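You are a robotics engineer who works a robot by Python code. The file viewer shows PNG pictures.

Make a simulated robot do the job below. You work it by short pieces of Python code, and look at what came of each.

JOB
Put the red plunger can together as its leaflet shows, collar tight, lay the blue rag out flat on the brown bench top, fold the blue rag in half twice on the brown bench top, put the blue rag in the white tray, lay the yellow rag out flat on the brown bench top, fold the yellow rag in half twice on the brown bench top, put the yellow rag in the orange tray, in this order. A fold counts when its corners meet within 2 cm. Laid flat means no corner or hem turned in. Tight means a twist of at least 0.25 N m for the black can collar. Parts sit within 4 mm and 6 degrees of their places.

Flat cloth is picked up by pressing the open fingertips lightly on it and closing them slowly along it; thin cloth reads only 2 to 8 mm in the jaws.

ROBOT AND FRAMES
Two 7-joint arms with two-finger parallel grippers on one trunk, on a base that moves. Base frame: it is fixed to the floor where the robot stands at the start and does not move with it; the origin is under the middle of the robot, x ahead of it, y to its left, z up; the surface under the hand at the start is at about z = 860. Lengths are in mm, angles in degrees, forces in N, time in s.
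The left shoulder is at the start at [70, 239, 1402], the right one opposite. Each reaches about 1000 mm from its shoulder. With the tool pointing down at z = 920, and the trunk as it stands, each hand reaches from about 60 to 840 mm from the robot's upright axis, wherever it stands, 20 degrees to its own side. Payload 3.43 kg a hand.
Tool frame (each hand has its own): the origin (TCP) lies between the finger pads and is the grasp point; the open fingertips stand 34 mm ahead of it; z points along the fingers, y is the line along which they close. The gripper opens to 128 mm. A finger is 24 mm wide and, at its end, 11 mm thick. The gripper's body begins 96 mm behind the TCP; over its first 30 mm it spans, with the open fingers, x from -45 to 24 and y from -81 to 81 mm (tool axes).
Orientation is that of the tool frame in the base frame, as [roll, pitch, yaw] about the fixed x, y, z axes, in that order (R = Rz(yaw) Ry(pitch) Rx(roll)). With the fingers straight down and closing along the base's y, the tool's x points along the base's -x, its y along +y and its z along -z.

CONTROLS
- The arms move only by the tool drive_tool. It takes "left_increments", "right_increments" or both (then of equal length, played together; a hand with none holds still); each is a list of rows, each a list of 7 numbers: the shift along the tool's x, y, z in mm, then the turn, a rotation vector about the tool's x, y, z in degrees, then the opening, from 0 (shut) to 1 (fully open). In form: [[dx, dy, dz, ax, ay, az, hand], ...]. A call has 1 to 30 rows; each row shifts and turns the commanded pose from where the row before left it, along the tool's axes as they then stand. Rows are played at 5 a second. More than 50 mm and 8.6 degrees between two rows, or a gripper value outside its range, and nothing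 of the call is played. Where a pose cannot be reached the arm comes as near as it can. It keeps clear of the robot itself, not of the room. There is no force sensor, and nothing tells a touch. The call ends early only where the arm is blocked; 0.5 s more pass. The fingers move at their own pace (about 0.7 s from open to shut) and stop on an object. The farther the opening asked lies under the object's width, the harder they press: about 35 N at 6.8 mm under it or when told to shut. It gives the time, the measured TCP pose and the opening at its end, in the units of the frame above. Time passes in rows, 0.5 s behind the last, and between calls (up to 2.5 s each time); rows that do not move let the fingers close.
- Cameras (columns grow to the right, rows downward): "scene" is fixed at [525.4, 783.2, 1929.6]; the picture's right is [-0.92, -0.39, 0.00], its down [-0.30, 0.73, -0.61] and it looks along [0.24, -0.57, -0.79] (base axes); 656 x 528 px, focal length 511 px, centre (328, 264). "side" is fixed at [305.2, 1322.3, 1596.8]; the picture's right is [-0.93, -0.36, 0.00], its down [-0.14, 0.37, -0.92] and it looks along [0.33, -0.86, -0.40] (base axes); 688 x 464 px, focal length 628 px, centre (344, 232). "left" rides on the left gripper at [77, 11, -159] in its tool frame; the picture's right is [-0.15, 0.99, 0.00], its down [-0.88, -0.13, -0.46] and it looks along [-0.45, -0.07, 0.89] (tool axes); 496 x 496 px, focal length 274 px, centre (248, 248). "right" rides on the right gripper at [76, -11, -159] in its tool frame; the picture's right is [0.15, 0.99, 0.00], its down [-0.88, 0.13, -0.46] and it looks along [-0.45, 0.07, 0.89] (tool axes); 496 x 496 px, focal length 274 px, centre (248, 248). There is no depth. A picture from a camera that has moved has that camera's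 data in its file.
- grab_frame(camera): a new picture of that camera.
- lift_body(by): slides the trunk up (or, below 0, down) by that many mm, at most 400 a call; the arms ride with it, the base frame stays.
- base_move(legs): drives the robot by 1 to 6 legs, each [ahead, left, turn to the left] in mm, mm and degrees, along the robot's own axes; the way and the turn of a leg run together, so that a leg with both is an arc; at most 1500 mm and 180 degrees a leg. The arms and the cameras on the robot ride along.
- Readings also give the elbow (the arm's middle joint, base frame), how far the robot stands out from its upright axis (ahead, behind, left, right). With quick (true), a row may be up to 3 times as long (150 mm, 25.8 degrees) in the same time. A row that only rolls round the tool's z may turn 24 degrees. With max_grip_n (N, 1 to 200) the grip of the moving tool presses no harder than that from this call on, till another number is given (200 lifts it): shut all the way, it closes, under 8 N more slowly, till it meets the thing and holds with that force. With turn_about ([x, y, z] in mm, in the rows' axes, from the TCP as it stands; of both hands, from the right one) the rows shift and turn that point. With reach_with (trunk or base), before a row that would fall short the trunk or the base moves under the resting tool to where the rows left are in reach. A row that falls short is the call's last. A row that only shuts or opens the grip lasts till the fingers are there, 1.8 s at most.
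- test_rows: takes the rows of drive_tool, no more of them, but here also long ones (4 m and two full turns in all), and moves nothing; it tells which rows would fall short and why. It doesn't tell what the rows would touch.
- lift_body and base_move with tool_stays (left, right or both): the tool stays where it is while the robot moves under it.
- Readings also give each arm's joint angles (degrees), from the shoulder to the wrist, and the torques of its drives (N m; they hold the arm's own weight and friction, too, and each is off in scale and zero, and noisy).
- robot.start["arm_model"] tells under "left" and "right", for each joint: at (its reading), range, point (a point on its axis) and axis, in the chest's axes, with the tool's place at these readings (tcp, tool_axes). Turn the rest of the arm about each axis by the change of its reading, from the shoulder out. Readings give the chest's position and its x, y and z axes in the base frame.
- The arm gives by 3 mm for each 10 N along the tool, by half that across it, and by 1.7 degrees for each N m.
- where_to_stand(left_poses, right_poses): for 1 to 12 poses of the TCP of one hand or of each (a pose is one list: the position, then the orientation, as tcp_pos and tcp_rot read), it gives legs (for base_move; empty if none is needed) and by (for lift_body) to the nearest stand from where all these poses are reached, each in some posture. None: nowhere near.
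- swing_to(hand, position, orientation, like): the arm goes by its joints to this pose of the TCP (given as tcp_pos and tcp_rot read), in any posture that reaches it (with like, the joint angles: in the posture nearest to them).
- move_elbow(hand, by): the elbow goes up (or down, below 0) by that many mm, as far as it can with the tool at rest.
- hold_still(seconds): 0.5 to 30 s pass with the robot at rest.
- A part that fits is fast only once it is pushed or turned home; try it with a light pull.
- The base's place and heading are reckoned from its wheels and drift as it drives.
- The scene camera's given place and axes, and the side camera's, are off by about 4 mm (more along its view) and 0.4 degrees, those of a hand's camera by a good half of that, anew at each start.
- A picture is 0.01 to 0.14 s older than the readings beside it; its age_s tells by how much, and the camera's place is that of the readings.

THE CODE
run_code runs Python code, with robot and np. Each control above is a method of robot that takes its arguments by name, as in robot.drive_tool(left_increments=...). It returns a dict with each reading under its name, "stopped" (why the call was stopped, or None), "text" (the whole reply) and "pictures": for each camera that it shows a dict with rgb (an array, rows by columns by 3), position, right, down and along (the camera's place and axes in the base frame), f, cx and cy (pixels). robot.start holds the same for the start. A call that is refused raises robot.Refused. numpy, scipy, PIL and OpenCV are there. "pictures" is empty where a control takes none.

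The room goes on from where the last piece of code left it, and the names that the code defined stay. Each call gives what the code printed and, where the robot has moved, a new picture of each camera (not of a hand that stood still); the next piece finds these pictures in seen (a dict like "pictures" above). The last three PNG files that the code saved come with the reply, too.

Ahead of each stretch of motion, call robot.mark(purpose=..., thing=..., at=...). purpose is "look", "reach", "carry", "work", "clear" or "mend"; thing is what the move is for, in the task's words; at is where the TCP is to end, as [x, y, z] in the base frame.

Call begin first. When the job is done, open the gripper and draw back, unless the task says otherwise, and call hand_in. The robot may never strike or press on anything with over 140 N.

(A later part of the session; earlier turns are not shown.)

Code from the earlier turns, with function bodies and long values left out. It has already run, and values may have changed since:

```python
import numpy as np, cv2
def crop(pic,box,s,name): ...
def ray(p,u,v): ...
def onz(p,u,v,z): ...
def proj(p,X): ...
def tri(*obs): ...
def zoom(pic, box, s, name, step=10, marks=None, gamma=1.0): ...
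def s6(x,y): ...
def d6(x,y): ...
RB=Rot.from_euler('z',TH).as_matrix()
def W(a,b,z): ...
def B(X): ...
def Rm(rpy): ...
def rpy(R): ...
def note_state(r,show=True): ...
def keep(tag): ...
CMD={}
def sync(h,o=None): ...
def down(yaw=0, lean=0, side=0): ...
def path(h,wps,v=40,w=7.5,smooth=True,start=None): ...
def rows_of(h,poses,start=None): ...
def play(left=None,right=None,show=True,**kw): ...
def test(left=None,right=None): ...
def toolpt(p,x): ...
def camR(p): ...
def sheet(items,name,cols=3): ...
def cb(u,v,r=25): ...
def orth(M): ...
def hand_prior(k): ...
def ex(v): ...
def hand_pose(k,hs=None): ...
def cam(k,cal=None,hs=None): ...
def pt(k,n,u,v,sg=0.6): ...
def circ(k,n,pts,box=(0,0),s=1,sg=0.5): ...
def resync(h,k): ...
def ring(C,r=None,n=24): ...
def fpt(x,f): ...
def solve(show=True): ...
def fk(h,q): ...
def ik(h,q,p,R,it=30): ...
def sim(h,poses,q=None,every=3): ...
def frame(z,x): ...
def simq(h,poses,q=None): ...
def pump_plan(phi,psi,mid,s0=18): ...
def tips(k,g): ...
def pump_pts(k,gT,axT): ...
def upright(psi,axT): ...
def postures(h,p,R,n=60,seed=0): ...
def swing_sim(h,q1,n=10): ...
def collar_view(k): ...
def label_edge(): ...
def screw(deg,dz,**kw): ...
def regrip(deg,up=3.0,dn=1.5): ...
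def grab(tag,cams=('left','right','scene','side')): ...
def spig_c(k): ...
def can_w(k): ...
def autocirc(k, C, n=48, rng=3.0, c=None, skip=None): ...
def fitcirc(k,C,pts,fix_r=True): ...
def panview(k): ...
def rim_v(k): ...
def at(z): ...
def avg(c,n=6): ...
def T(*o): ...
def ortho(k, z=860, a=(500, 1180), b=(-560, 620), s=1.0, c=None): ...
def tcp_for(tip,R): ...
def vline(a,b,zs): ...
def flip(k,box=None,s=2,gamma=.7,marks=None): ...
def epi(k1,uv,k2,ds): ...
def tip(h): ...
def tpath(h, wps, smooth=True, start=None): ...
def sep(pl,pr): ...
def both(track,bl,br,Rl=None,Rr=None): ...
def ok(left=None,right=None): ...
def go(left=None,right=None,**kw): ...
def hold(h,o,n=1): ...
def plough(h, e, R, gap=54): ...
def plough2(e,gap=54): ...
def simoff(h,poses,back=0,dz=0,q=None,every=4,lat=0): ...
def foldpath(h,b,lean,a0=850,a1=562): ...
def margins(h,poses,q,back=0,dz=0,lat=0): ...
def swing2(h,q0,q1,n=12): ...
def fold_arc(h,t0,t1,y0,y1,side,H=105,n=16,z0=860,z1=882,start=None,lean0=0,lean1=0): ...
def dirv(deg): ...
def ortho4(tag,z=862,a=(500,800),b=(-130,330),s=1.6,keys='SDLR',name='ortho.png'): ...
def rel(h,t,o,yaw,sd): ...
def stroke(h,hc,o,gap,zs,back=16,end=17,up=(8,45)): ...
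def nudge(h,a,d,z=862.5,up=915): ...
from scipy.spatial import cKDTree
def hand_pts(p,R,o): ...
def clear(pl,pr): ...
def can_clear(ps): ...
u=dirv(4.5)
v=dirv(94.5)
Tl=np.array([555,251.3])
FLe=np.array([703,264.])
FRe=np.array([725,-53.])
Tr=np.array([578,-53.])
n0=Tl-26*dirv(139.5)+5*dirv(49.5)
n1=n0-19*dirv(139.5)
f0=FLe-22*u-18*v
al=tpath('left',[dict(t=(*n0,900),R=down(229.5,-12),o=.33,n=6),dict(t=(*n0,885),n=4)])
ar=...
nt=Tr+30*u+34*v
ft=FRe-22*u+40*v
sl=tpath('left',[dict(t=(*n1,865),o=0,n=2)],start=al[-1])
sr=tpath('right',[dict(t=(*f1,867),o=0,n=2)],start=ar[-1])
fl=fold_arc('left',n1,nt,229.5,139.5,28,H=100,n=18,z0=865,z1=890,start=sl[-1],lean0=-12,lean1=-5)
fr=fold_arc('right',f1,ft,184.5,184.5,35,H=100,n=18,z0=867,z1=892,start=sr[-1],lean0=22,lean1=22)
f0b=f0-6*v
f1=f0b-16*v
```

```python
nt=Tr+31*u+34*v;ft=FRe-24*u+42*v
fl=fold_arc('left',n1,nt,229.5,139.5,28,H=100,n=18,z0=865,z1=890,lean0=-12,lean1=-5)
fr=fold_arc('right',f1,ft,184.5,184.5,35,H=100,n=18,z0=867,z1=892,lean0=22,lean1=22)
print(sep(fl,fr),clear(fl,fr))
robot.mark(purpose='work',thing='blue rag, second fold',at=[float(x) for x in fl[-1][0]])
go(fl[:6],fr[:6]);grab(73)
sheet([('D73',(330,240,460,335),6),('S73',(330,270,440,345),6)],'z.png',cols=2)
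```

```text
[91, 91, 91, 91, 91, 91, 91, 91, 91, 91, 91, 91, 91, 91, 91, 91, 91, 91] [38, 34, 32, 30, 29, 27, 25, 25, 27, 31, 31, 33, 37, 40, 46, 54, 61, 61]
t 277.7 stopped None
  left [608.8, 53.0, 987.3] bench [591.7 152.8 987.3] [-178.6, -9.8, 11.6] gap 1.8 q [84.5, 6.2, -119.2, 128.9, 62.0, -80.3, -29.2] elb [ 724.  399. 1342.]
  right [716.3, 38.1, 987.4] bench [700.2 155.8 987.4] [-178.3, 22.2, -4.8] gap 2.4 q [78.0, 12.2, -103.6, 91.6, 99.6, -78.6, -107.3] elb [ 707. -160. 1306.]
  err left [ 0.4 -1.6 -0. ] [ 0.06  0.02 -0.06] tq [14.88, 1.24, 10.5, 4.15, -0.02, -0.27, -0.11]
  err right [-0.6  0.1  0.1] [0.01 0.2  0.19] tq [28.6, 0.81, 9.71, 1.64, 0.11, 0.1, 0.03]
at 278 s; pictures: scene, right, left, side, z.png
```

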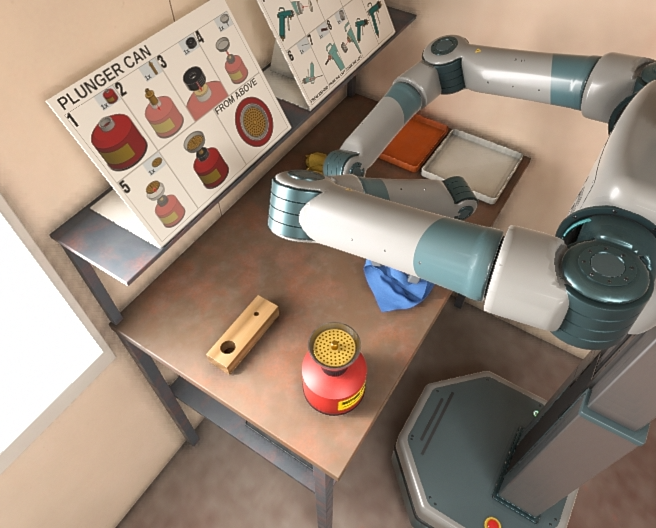

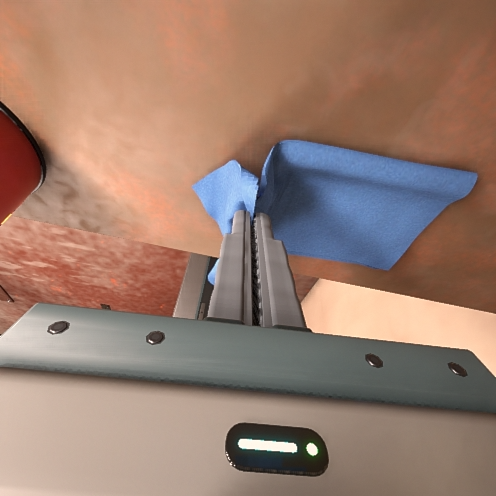

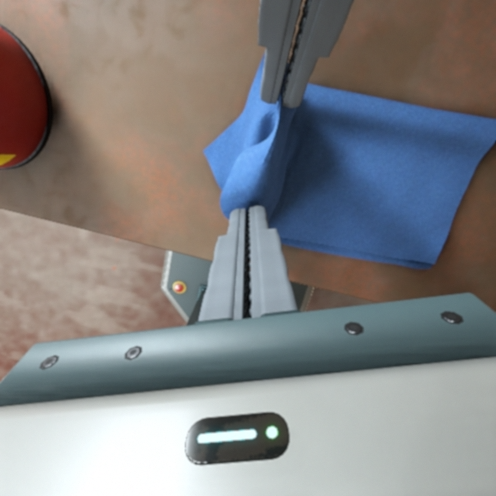

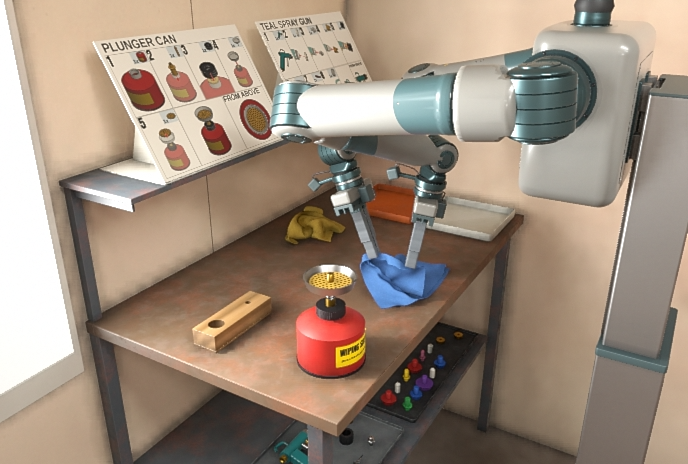

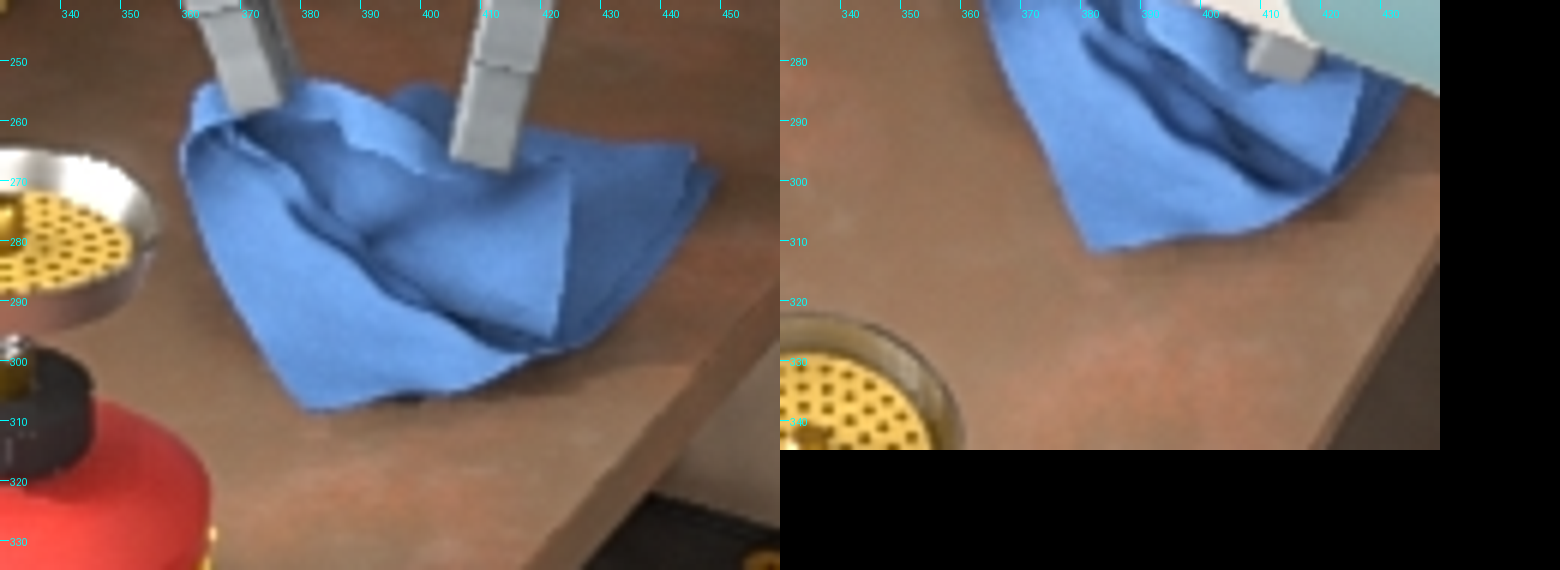

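```python
print('bottom corner',T(('D73',380.5,308),('S73',382,312),('L73',203,152),('R73',192,185)))
print('fold end',T(('D73',360,265),('R73',234,159)))
print('top corner',T(('D73',425,268),('S73',427,281)))
ortho4(73,z=860)
```

```text
bottom corner (array([637.1, 217.9, 861. ]), [1.0, 1.4, 0.5, 1.2])
fold end (array([720.6, 174.9, 931.3]), [4.5, 4.5])
top corner (array([565.9, 138.1, 948.6]), [0.2, 0.2])
at 278 s; pictures: ortho.png
```

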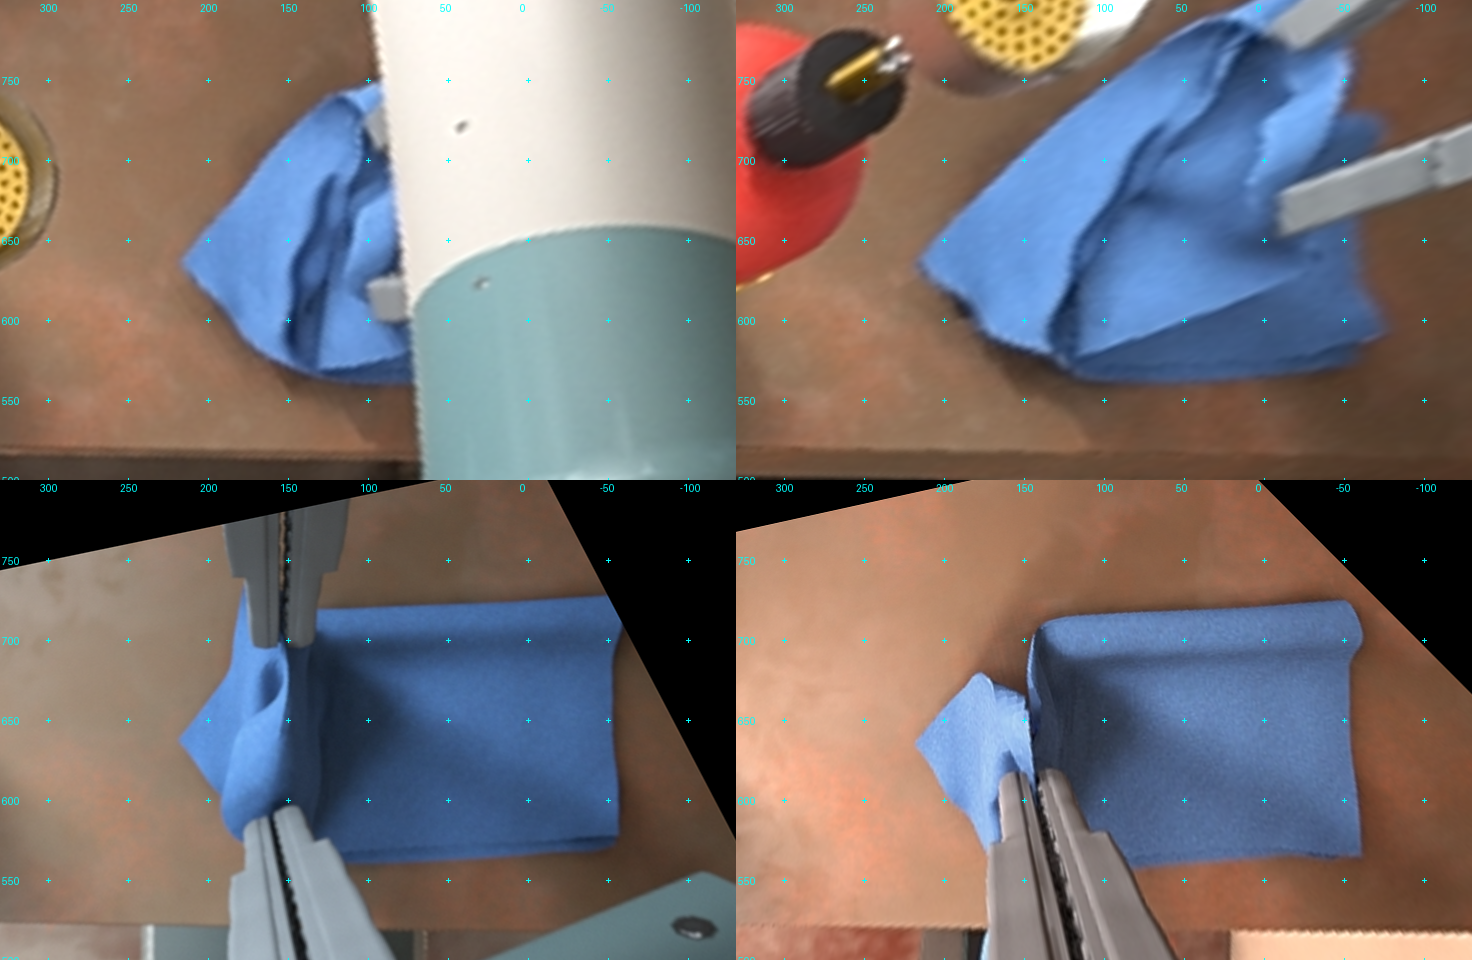

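```python
go(fl[6:],fr[6:]);grab(74);ortho4(74,z=864)
```

```text
t 281.5 stopped None
  left [579.4, -126.6, 921.3] bench [592.3 -29.2 921.3] [-152.2, -5.2, -49.9] gap 1.7 q [69.1, -23.3, -118.9, 90.8, 61.1, -98.3, -95.5] elb [ 646.  182. 1252.]
  right [694.5, -147.6, 918.7] bench [709.3 -31.  918.7] [-145.0, 22.0, -5.2] gap 2.4 q [60.2, 45.3, -92.4, 92.2, 111.2, -61.1, -145.7] elb [ 574. -380. 1241.]
  err left [-1.5 -2.1  1.4] [-0.28 -0.02  0.08] tq [12.28, -6.24, 11.43, 3.05, -0.01, -0.43, -0.15]
  err right [-0.4  0.7  0.9] [ 0.   0.  -0.2] tq [23.77, 7.54, 9.05, 2.73, 0.37, 0.44, -0.02]
at 282 s; pictures: scene, right, left, side, ortho.png
```

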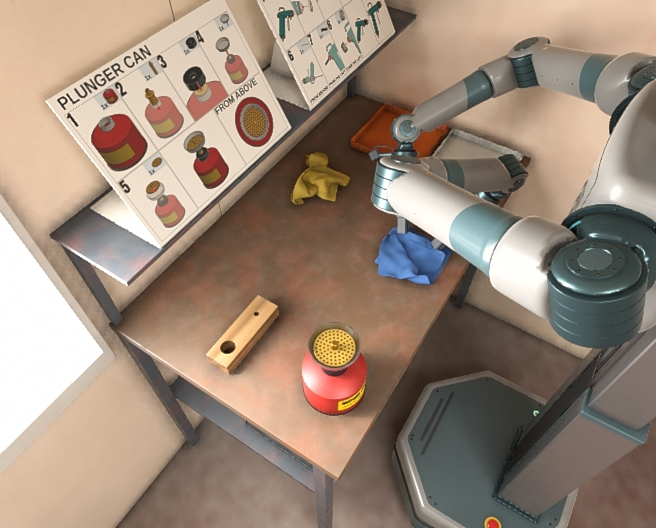

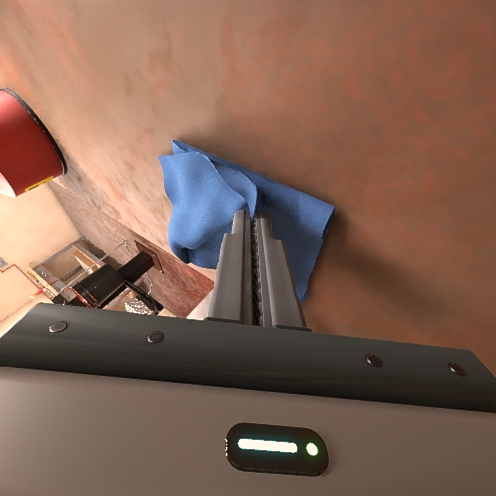

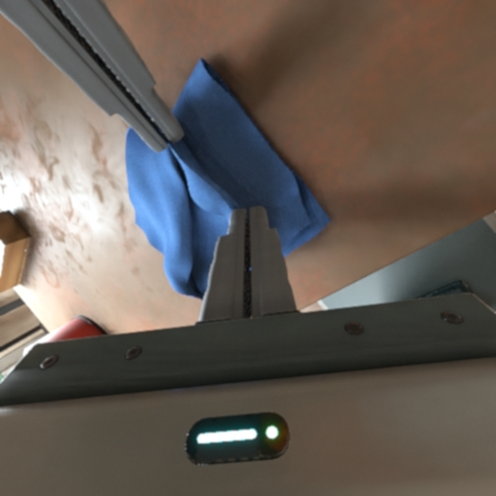

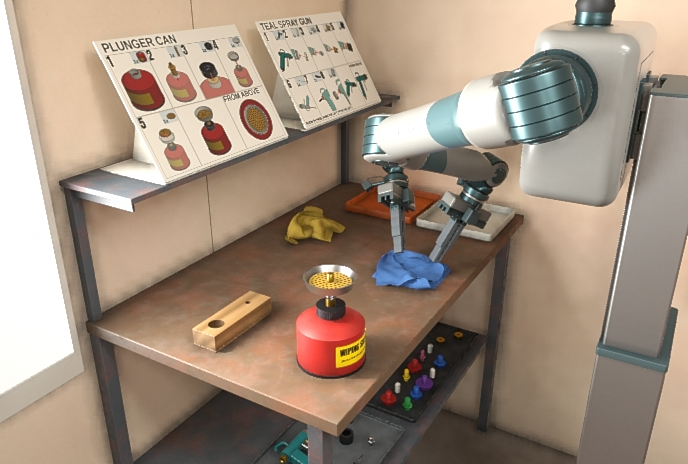

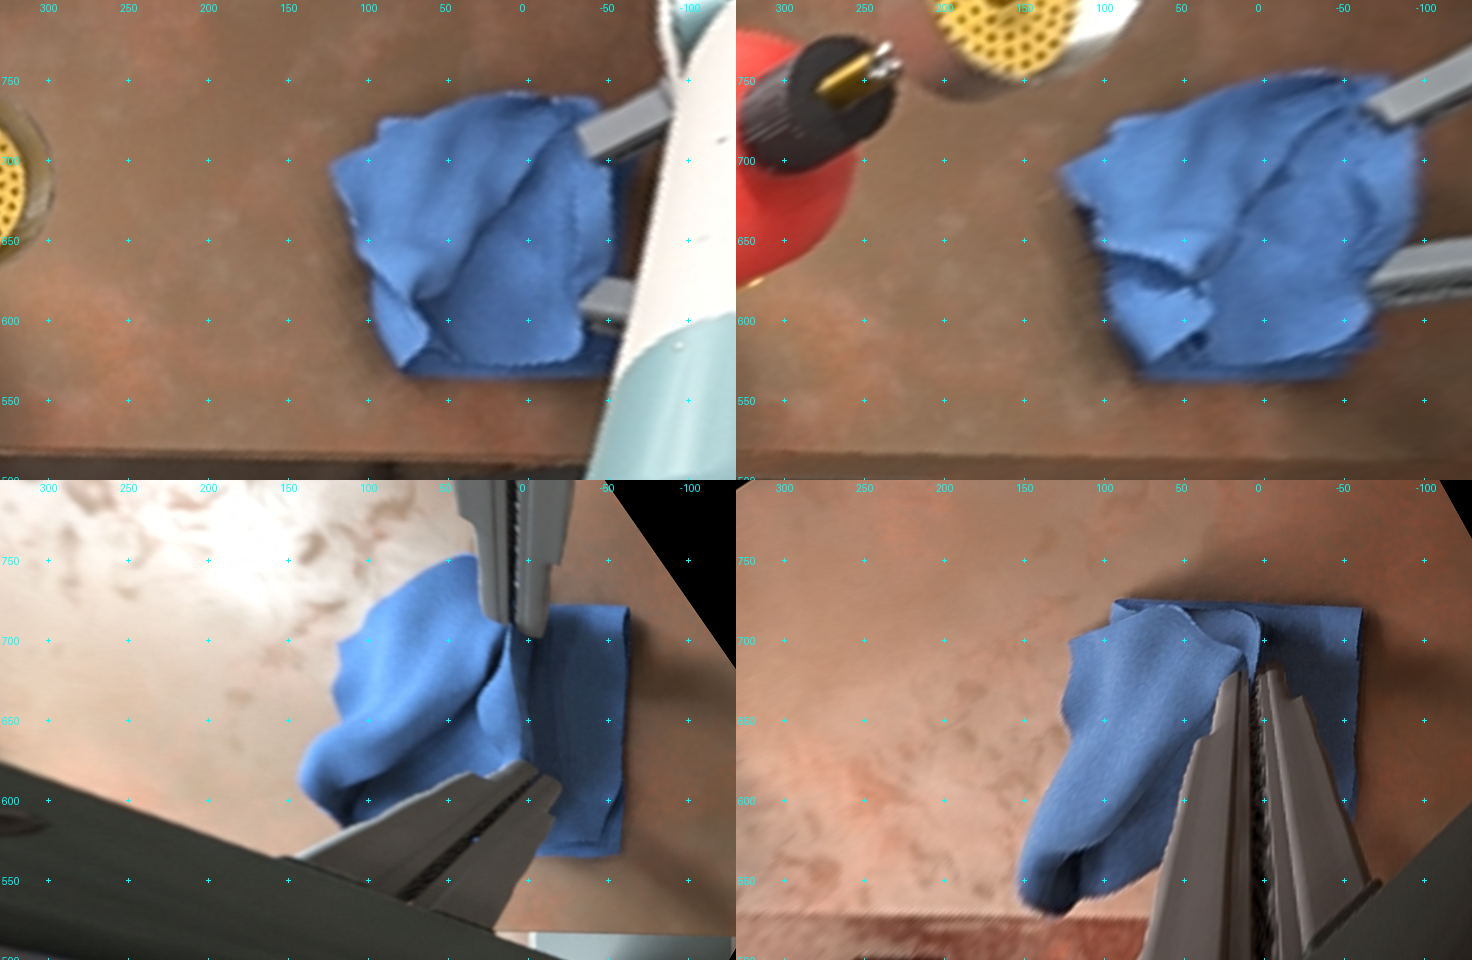

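```python
sheet([('S74',(365,215,465,295),8),('D74',(365,235,465,300),8),('L74',(110,45,340,310),2.6),('R74',(140,120,350,310),3.4)],'z.png',cols=2)
print('B corner',T(('S74',380.5,274.5),('D74',378,284),('R74',159,156)))
print('M',T(('S74',429,285),('D74',433,291)))
print('far right',T(('L74',202,58),('R74',336,206)),'near right',B(onz(cam('L74'),332,219,861)))
```

```text
B corner (array([695.6, 120.7, 863. ]), [3.0, 1.9, 4.7])
M (array([568.9,  79. , 858.9]), [4.1, 4.1])
far right (array([720.8, -62.1, 863.4]), [0.6, 0.6]) near right [566.8 -57.  861. ]
at 282 s; pictures: z.png
```

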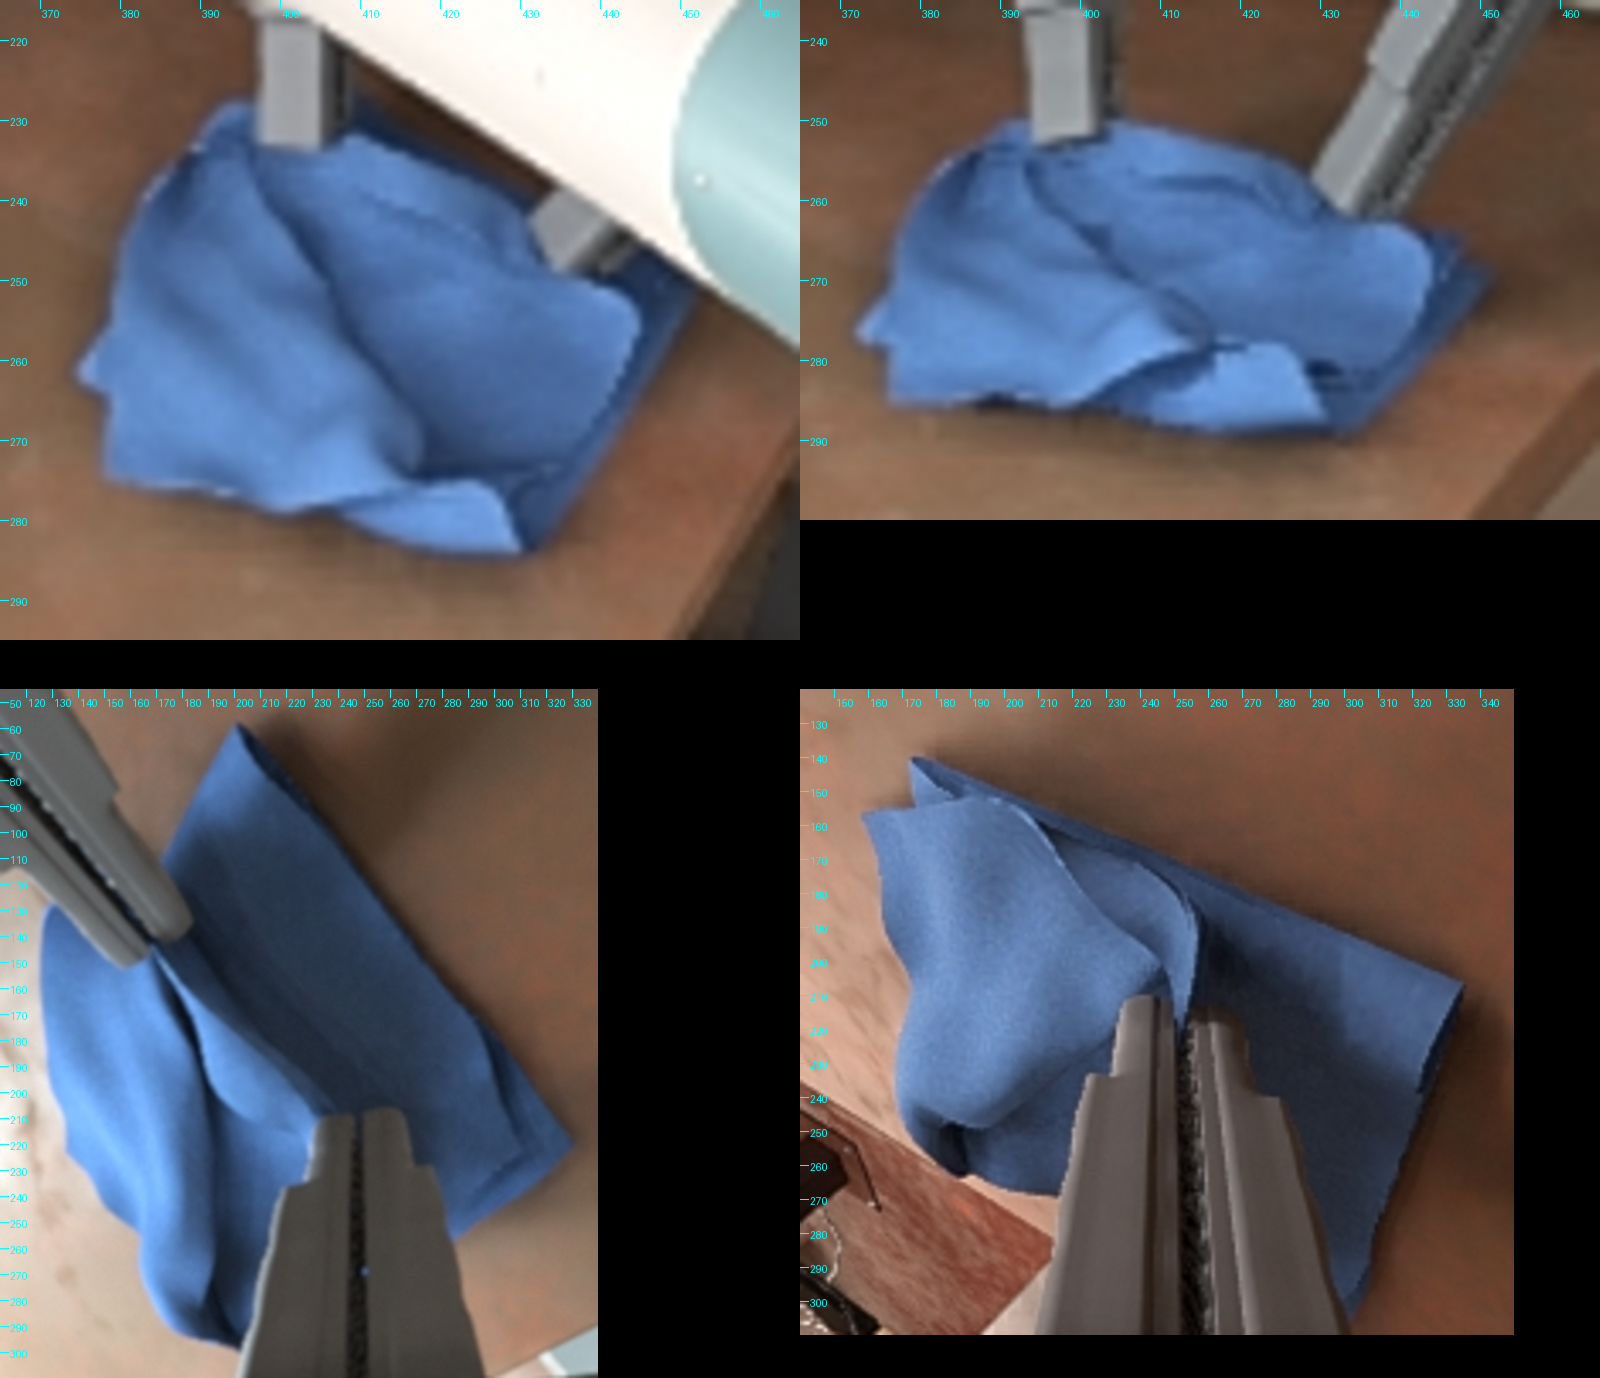

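```python
o1=dirv(235);o2=dirv(274.5)
pl=tpath('left',[dict(t=(*(nt+5*o1),884),n=2),dict(t=(*(nt+6*o1),884),o=.17,n=2),dict(t=(*(nt+26*o1),897),R=down(139.5,-5,16),n=3),dict(t=(*(nt+20*o1+[0,8]),935),R=down(139.5,-8,0),o=.25,n=4)])
pr=tpath('right',[dict(t=(*(ft+9*o2),888),n=2),dict(t=(*(ft+11*o2),888),o=.17,n=2),dict(t=(*(ft+36*o2),900),R=down(184.5,22,25),n=3),dict(t=(*(ft+30*o2+[10,0]),938),R=down(184.5,18,0),o=.25,n=4)])
print(clear(pl,pr))
robot.mark(purpose='clear',thing='blue rag, second fold',at=[float(x) for x in pl[-1][0]])
go(pl,pr);grab(75);ortho4(75,z=866,a=(520,780),b=(-110,180),s=2.5)
```

```text
[62, 64, 63, 61, 63, 67, 69, 64, 56, 48, 39, 35]
t 284.8 stopped None
  left [578.3, -119.9, 968.4] bench [590.2 -22.8 968.4] [-179.7, -8.2, -50.1] gap 32.4 q [70.6, -5.4, -105.3, 109.2, 59.0, -83.0, -101.0] elb [ 692.  306. 1250.]
  right [704.4, -160.5, 971.3] bench [721.2 -42.  971.3] [179.8, 17.9, -4.8] gap 32.1 q [78.4, 35.1, -105.2, 102.1, 91.7, -79.0, -118.5] elb [ 651. -321. 1316.]
  err left [-1.  -0.8 -0.3] [ 0.1  -0.35 -0.06] tq [14.47, -2.65, 13.13, 4.3, -0.1, -0.09, -0.11]
  err right [0.6 0.1 1. ] [-0.18 -0.11  0.26] tq [26.85, 2.23, 8.58, 1.91, 0.11, -0.14, -0.02]
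at 285 s; pictures: scene, right, left, side, ortho.png
```

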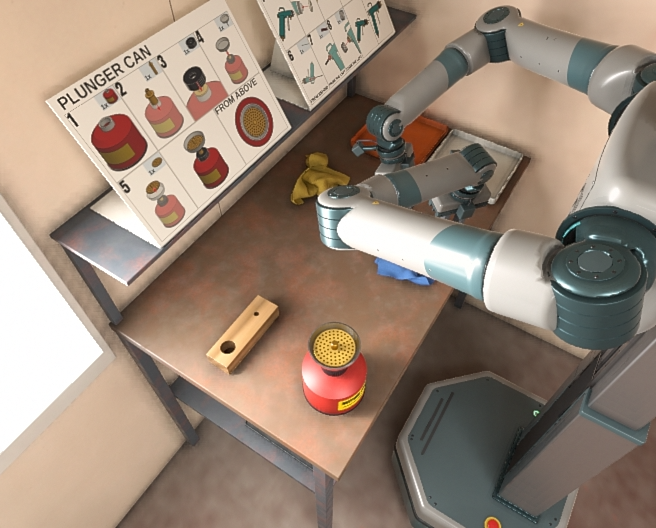

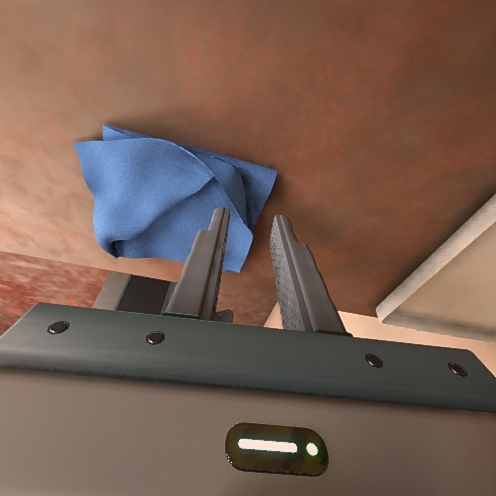

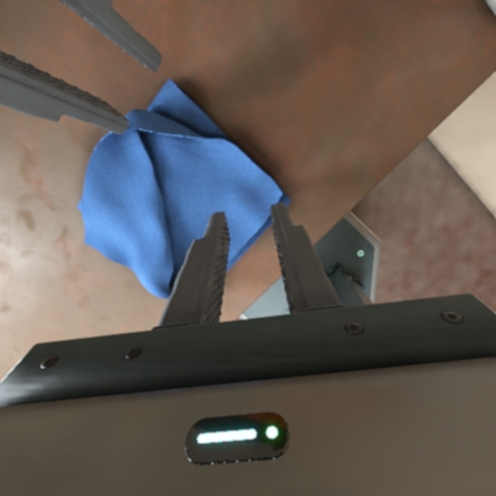

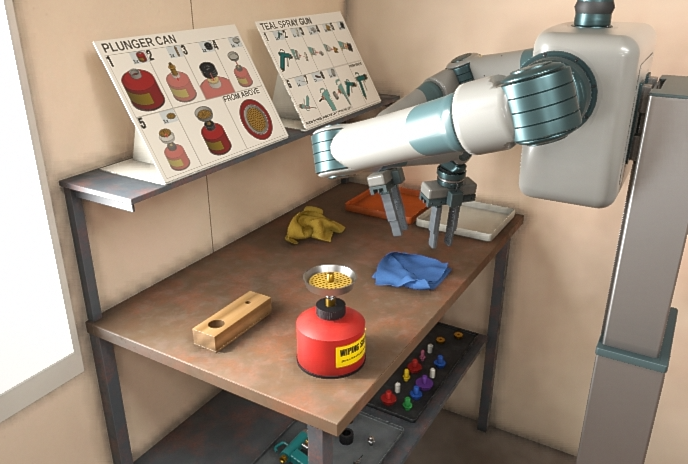

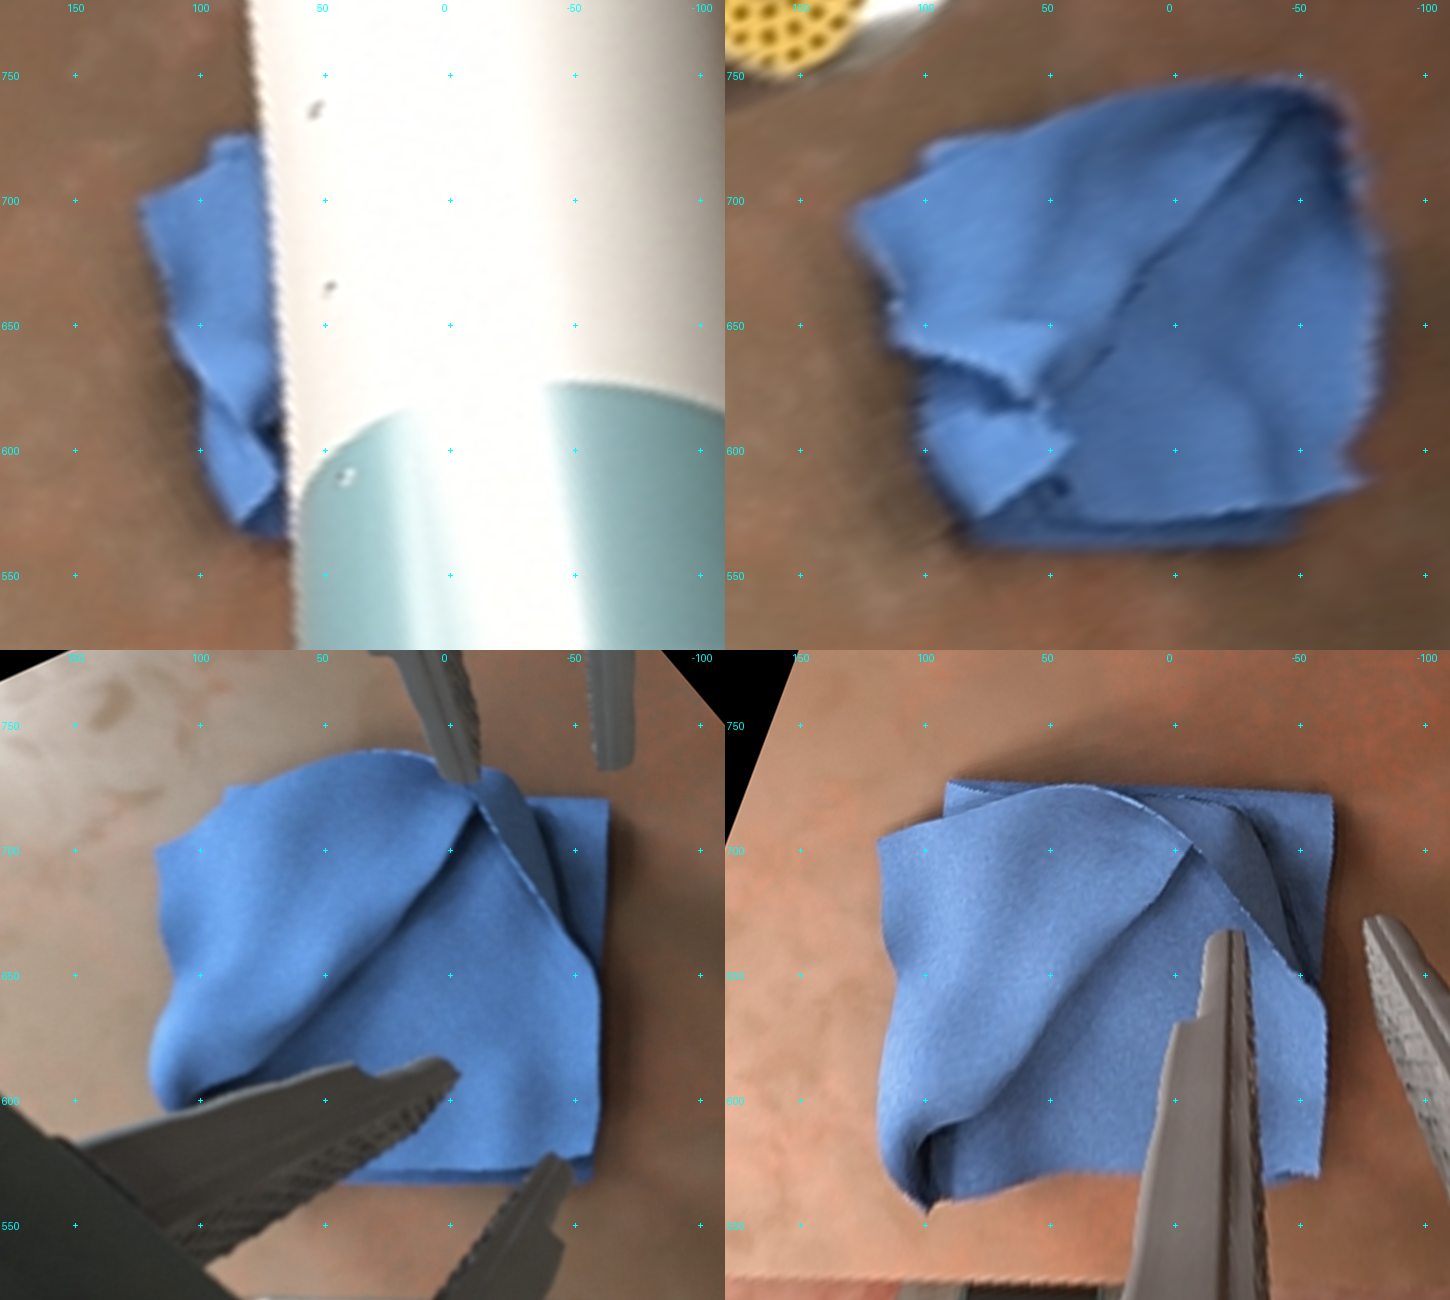

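```python
sheet([('R75',(60,110,290,290),4),('L75',(65,65,305,310),3),('D75',(365,240,465,300),9),('S75',(365,245,445,295),10)],'z.png',cols=2)
print('Bc',T(('R75',74.5,141.5),('L75',84,242),('D75',376,284)))
print('F',T(('R75',102,124),('L75',77,206),('D75',372,276)))
print('A',T(('R75',216,177),('L75',135,128)))
```

```text
Bc (array([701.9, 120.2, 861.9]), [1.8, 0.4, 2.1])
F (array([726.6,  91.1, 864.5]), [1.7, 1.2, 0.8])
A (array([714. , -11.6, 884.6]), [2.8, 2.8])
at 285 s; pictures: z.png
```

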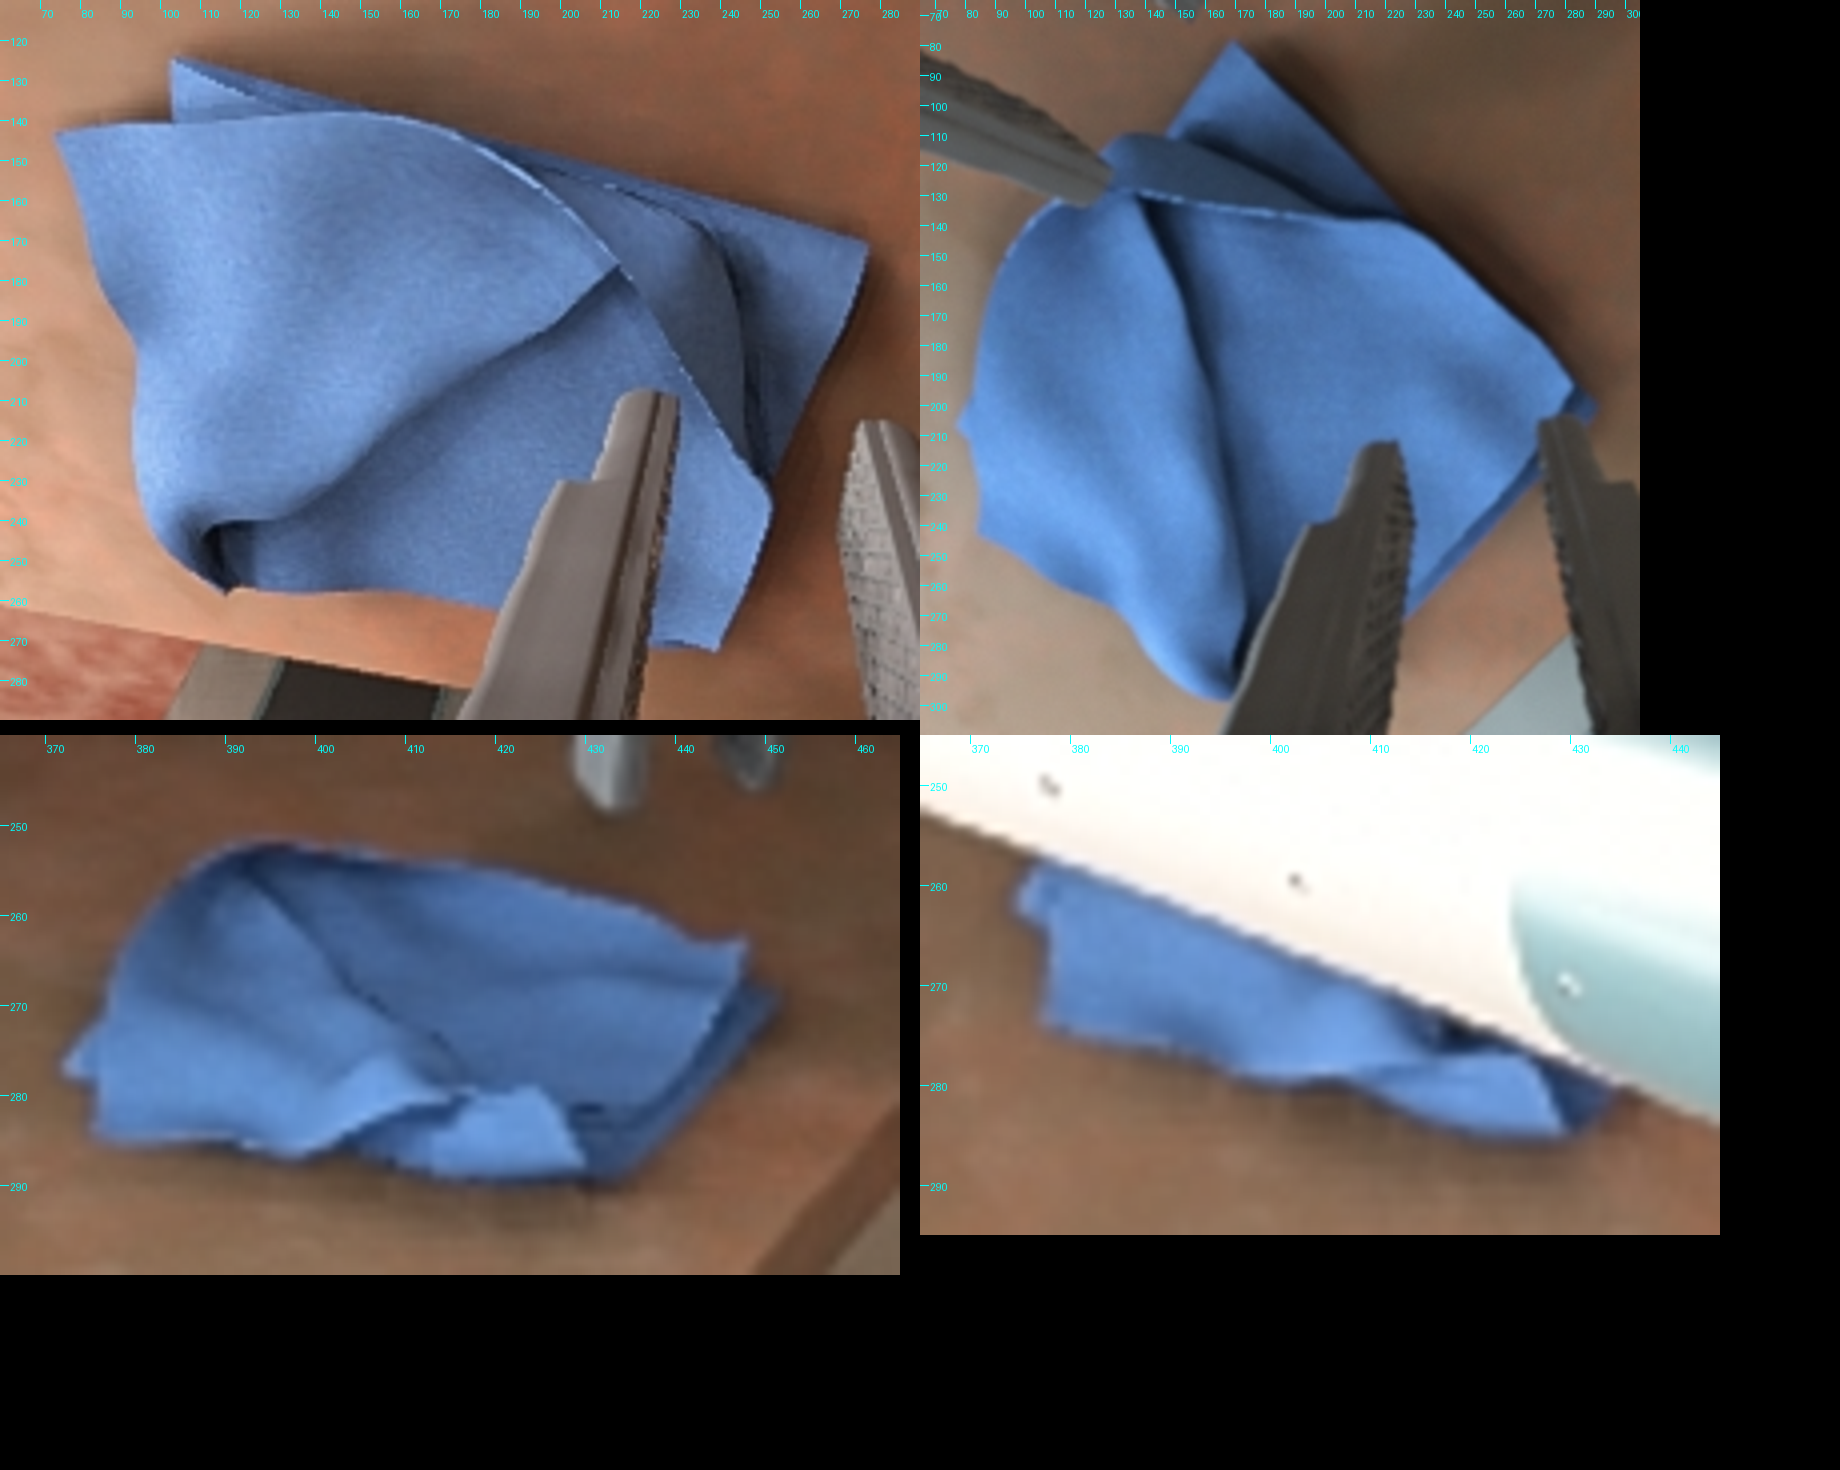

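```python
c=np.array([676,113.5])
pl=tpath('left',[dict(t=(600,60,975),R=down(165),n=3),dict(t=(740,300,1010),R=down(235),n=9)])
pr=tpath('right',[dict(t=(722,-30,945),R=down(160,8),n=4),dict(t=(*c,915),R=down(92),o=.3125,n=9),dict(t=(*c,898),n=1)])
print(clear(pl,pr),can_clear(pl))
robot.mark(purpose='mend',thing='stray corner of the blue rag',at=[float(x) for x in pr[-1][0]])
go(pl,pr);grab(76);ortho4(76,z=862,a=(520,780),b=(-110,180),s=2.5)
```

```text
[26, 15, 13, 9, 10, 25, 25, 21, 28, 31, 35, 55, 67, 67, 71] [303, 281, 262, 242, 219, 194, 170, 148, 130, 116, 106, 95, 88]
Traceback (most recent call last):
  File "code139", line 6, in <module>
    go(pl,pr);grab(76);ortho4(76,z=862,a=(520,780),b=(-110,180),s=2.5)
    ~~^^^^^^^
  File "code87", line 13, in go
    return play(left=left,right=right,**kw)
  File "code6", line 48, in play
    r=note_state(robot.drive_tool(**a,**kw),show and i+30>=n)
                 ~~~~~~~~~~~~~~~~^^^^^^^^^^
Refused: row 2 steps farther than a row can; nothing moved
at 285 s; pictures: scene, side
```

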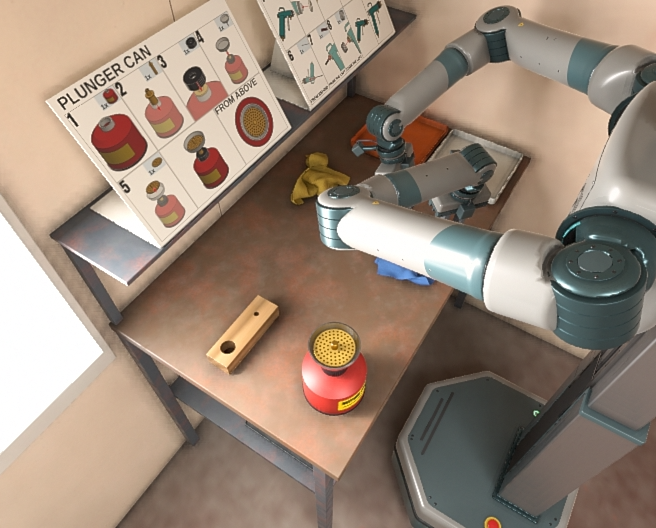

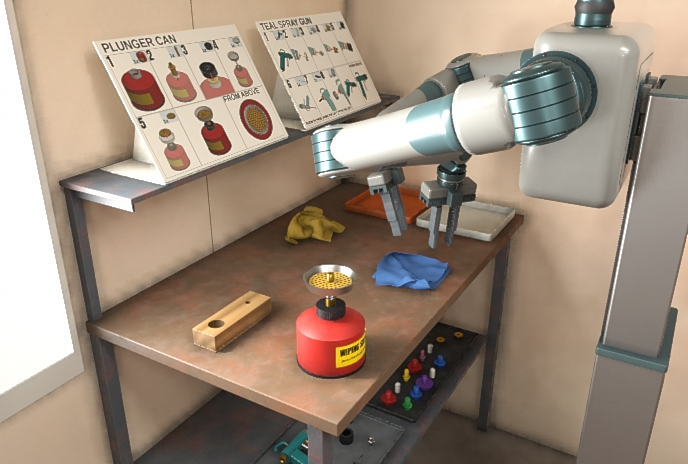

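```python
def steps(h,ps):
    r=np.array(rows_of(h,ps));return np.linalg.norm(r[:,:3],axis=1).max().round(1),np.linalg.norm(r[:,3:6],axis=1).max().round(1)
def go2(left=None,right=None,lim=20,**kw):
    pl=left or [tuple(CMD['left'])];pr=right or [tuple(CMD['right'])]
    c=min(clear(pl,pr));cc=min(can_clear(pl)+can_clear(pr))
    print('clear',c,'can',cc,[steps(h,p) for h,p in(('left',left),('right',right)) if p])
    assert c>=lim and cc>=18
    return go(left,right,**kw)
pl=tpath('left',[dict(t=(585,90,975),R=down(150,-8),n=3),dict(t=(740,300,1010),R=down(230),n=10)])
pr=tpath('right',[dict(t=(730,-45,945),R=down(165,18),n=3),dict(t=(*c,915),R=down(92),o=.3125,n=10),dict(t=(*c,898),n=1)])
robot.mark(purpose='mend',thing='stray corner of the blue rag',at=[float(x) for x in pr[-1][0]])
go2(pl,pr);grab(76);ortho4(76,z=862,a=(520,780),b=(-110,180),s=2.5)
```

```text
clear 37 can 88 [(np.float64(40.5), np.float64(8.0)), (np.float64(18.0), np.float64(7.5))]
t 289.4 stopped None
  left [778.2, 172.7, 1043.5] bench [ 739.   298.8 1043.5] [179.9, 0.2, 40.7] gap 32.4 q [72.2, 38.9, -86.8, 117.3, 73.8, -89.0, -51.4] elb [ 634.  622. 1294.]
  right [684.9, -0.4, 933.6] bench [675.6 112.6 933.6] [179.6, 0.0, -97.4] gap 39.9 q [69.1, 19.9, -103.4, 111.3, 63.9, -79.0, 3.8] elb [ 676. -218. 1249.]
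  err left [-1.  -1.2 -0.5] [-0.22  0.05  0.2 ] tq [15.95, 3.58, 13.11, 2.83, 0.02, -0.2, -0.08]
  err right [-0.4 -0.9  1.6] [-0.01  0.4   0.1 ] tq [23.73, 1.15, 8.38, 3.79, -0.07, 0.24, -0.02]
at 289 s; pictures: scene, right, left, side, ortho.png
```

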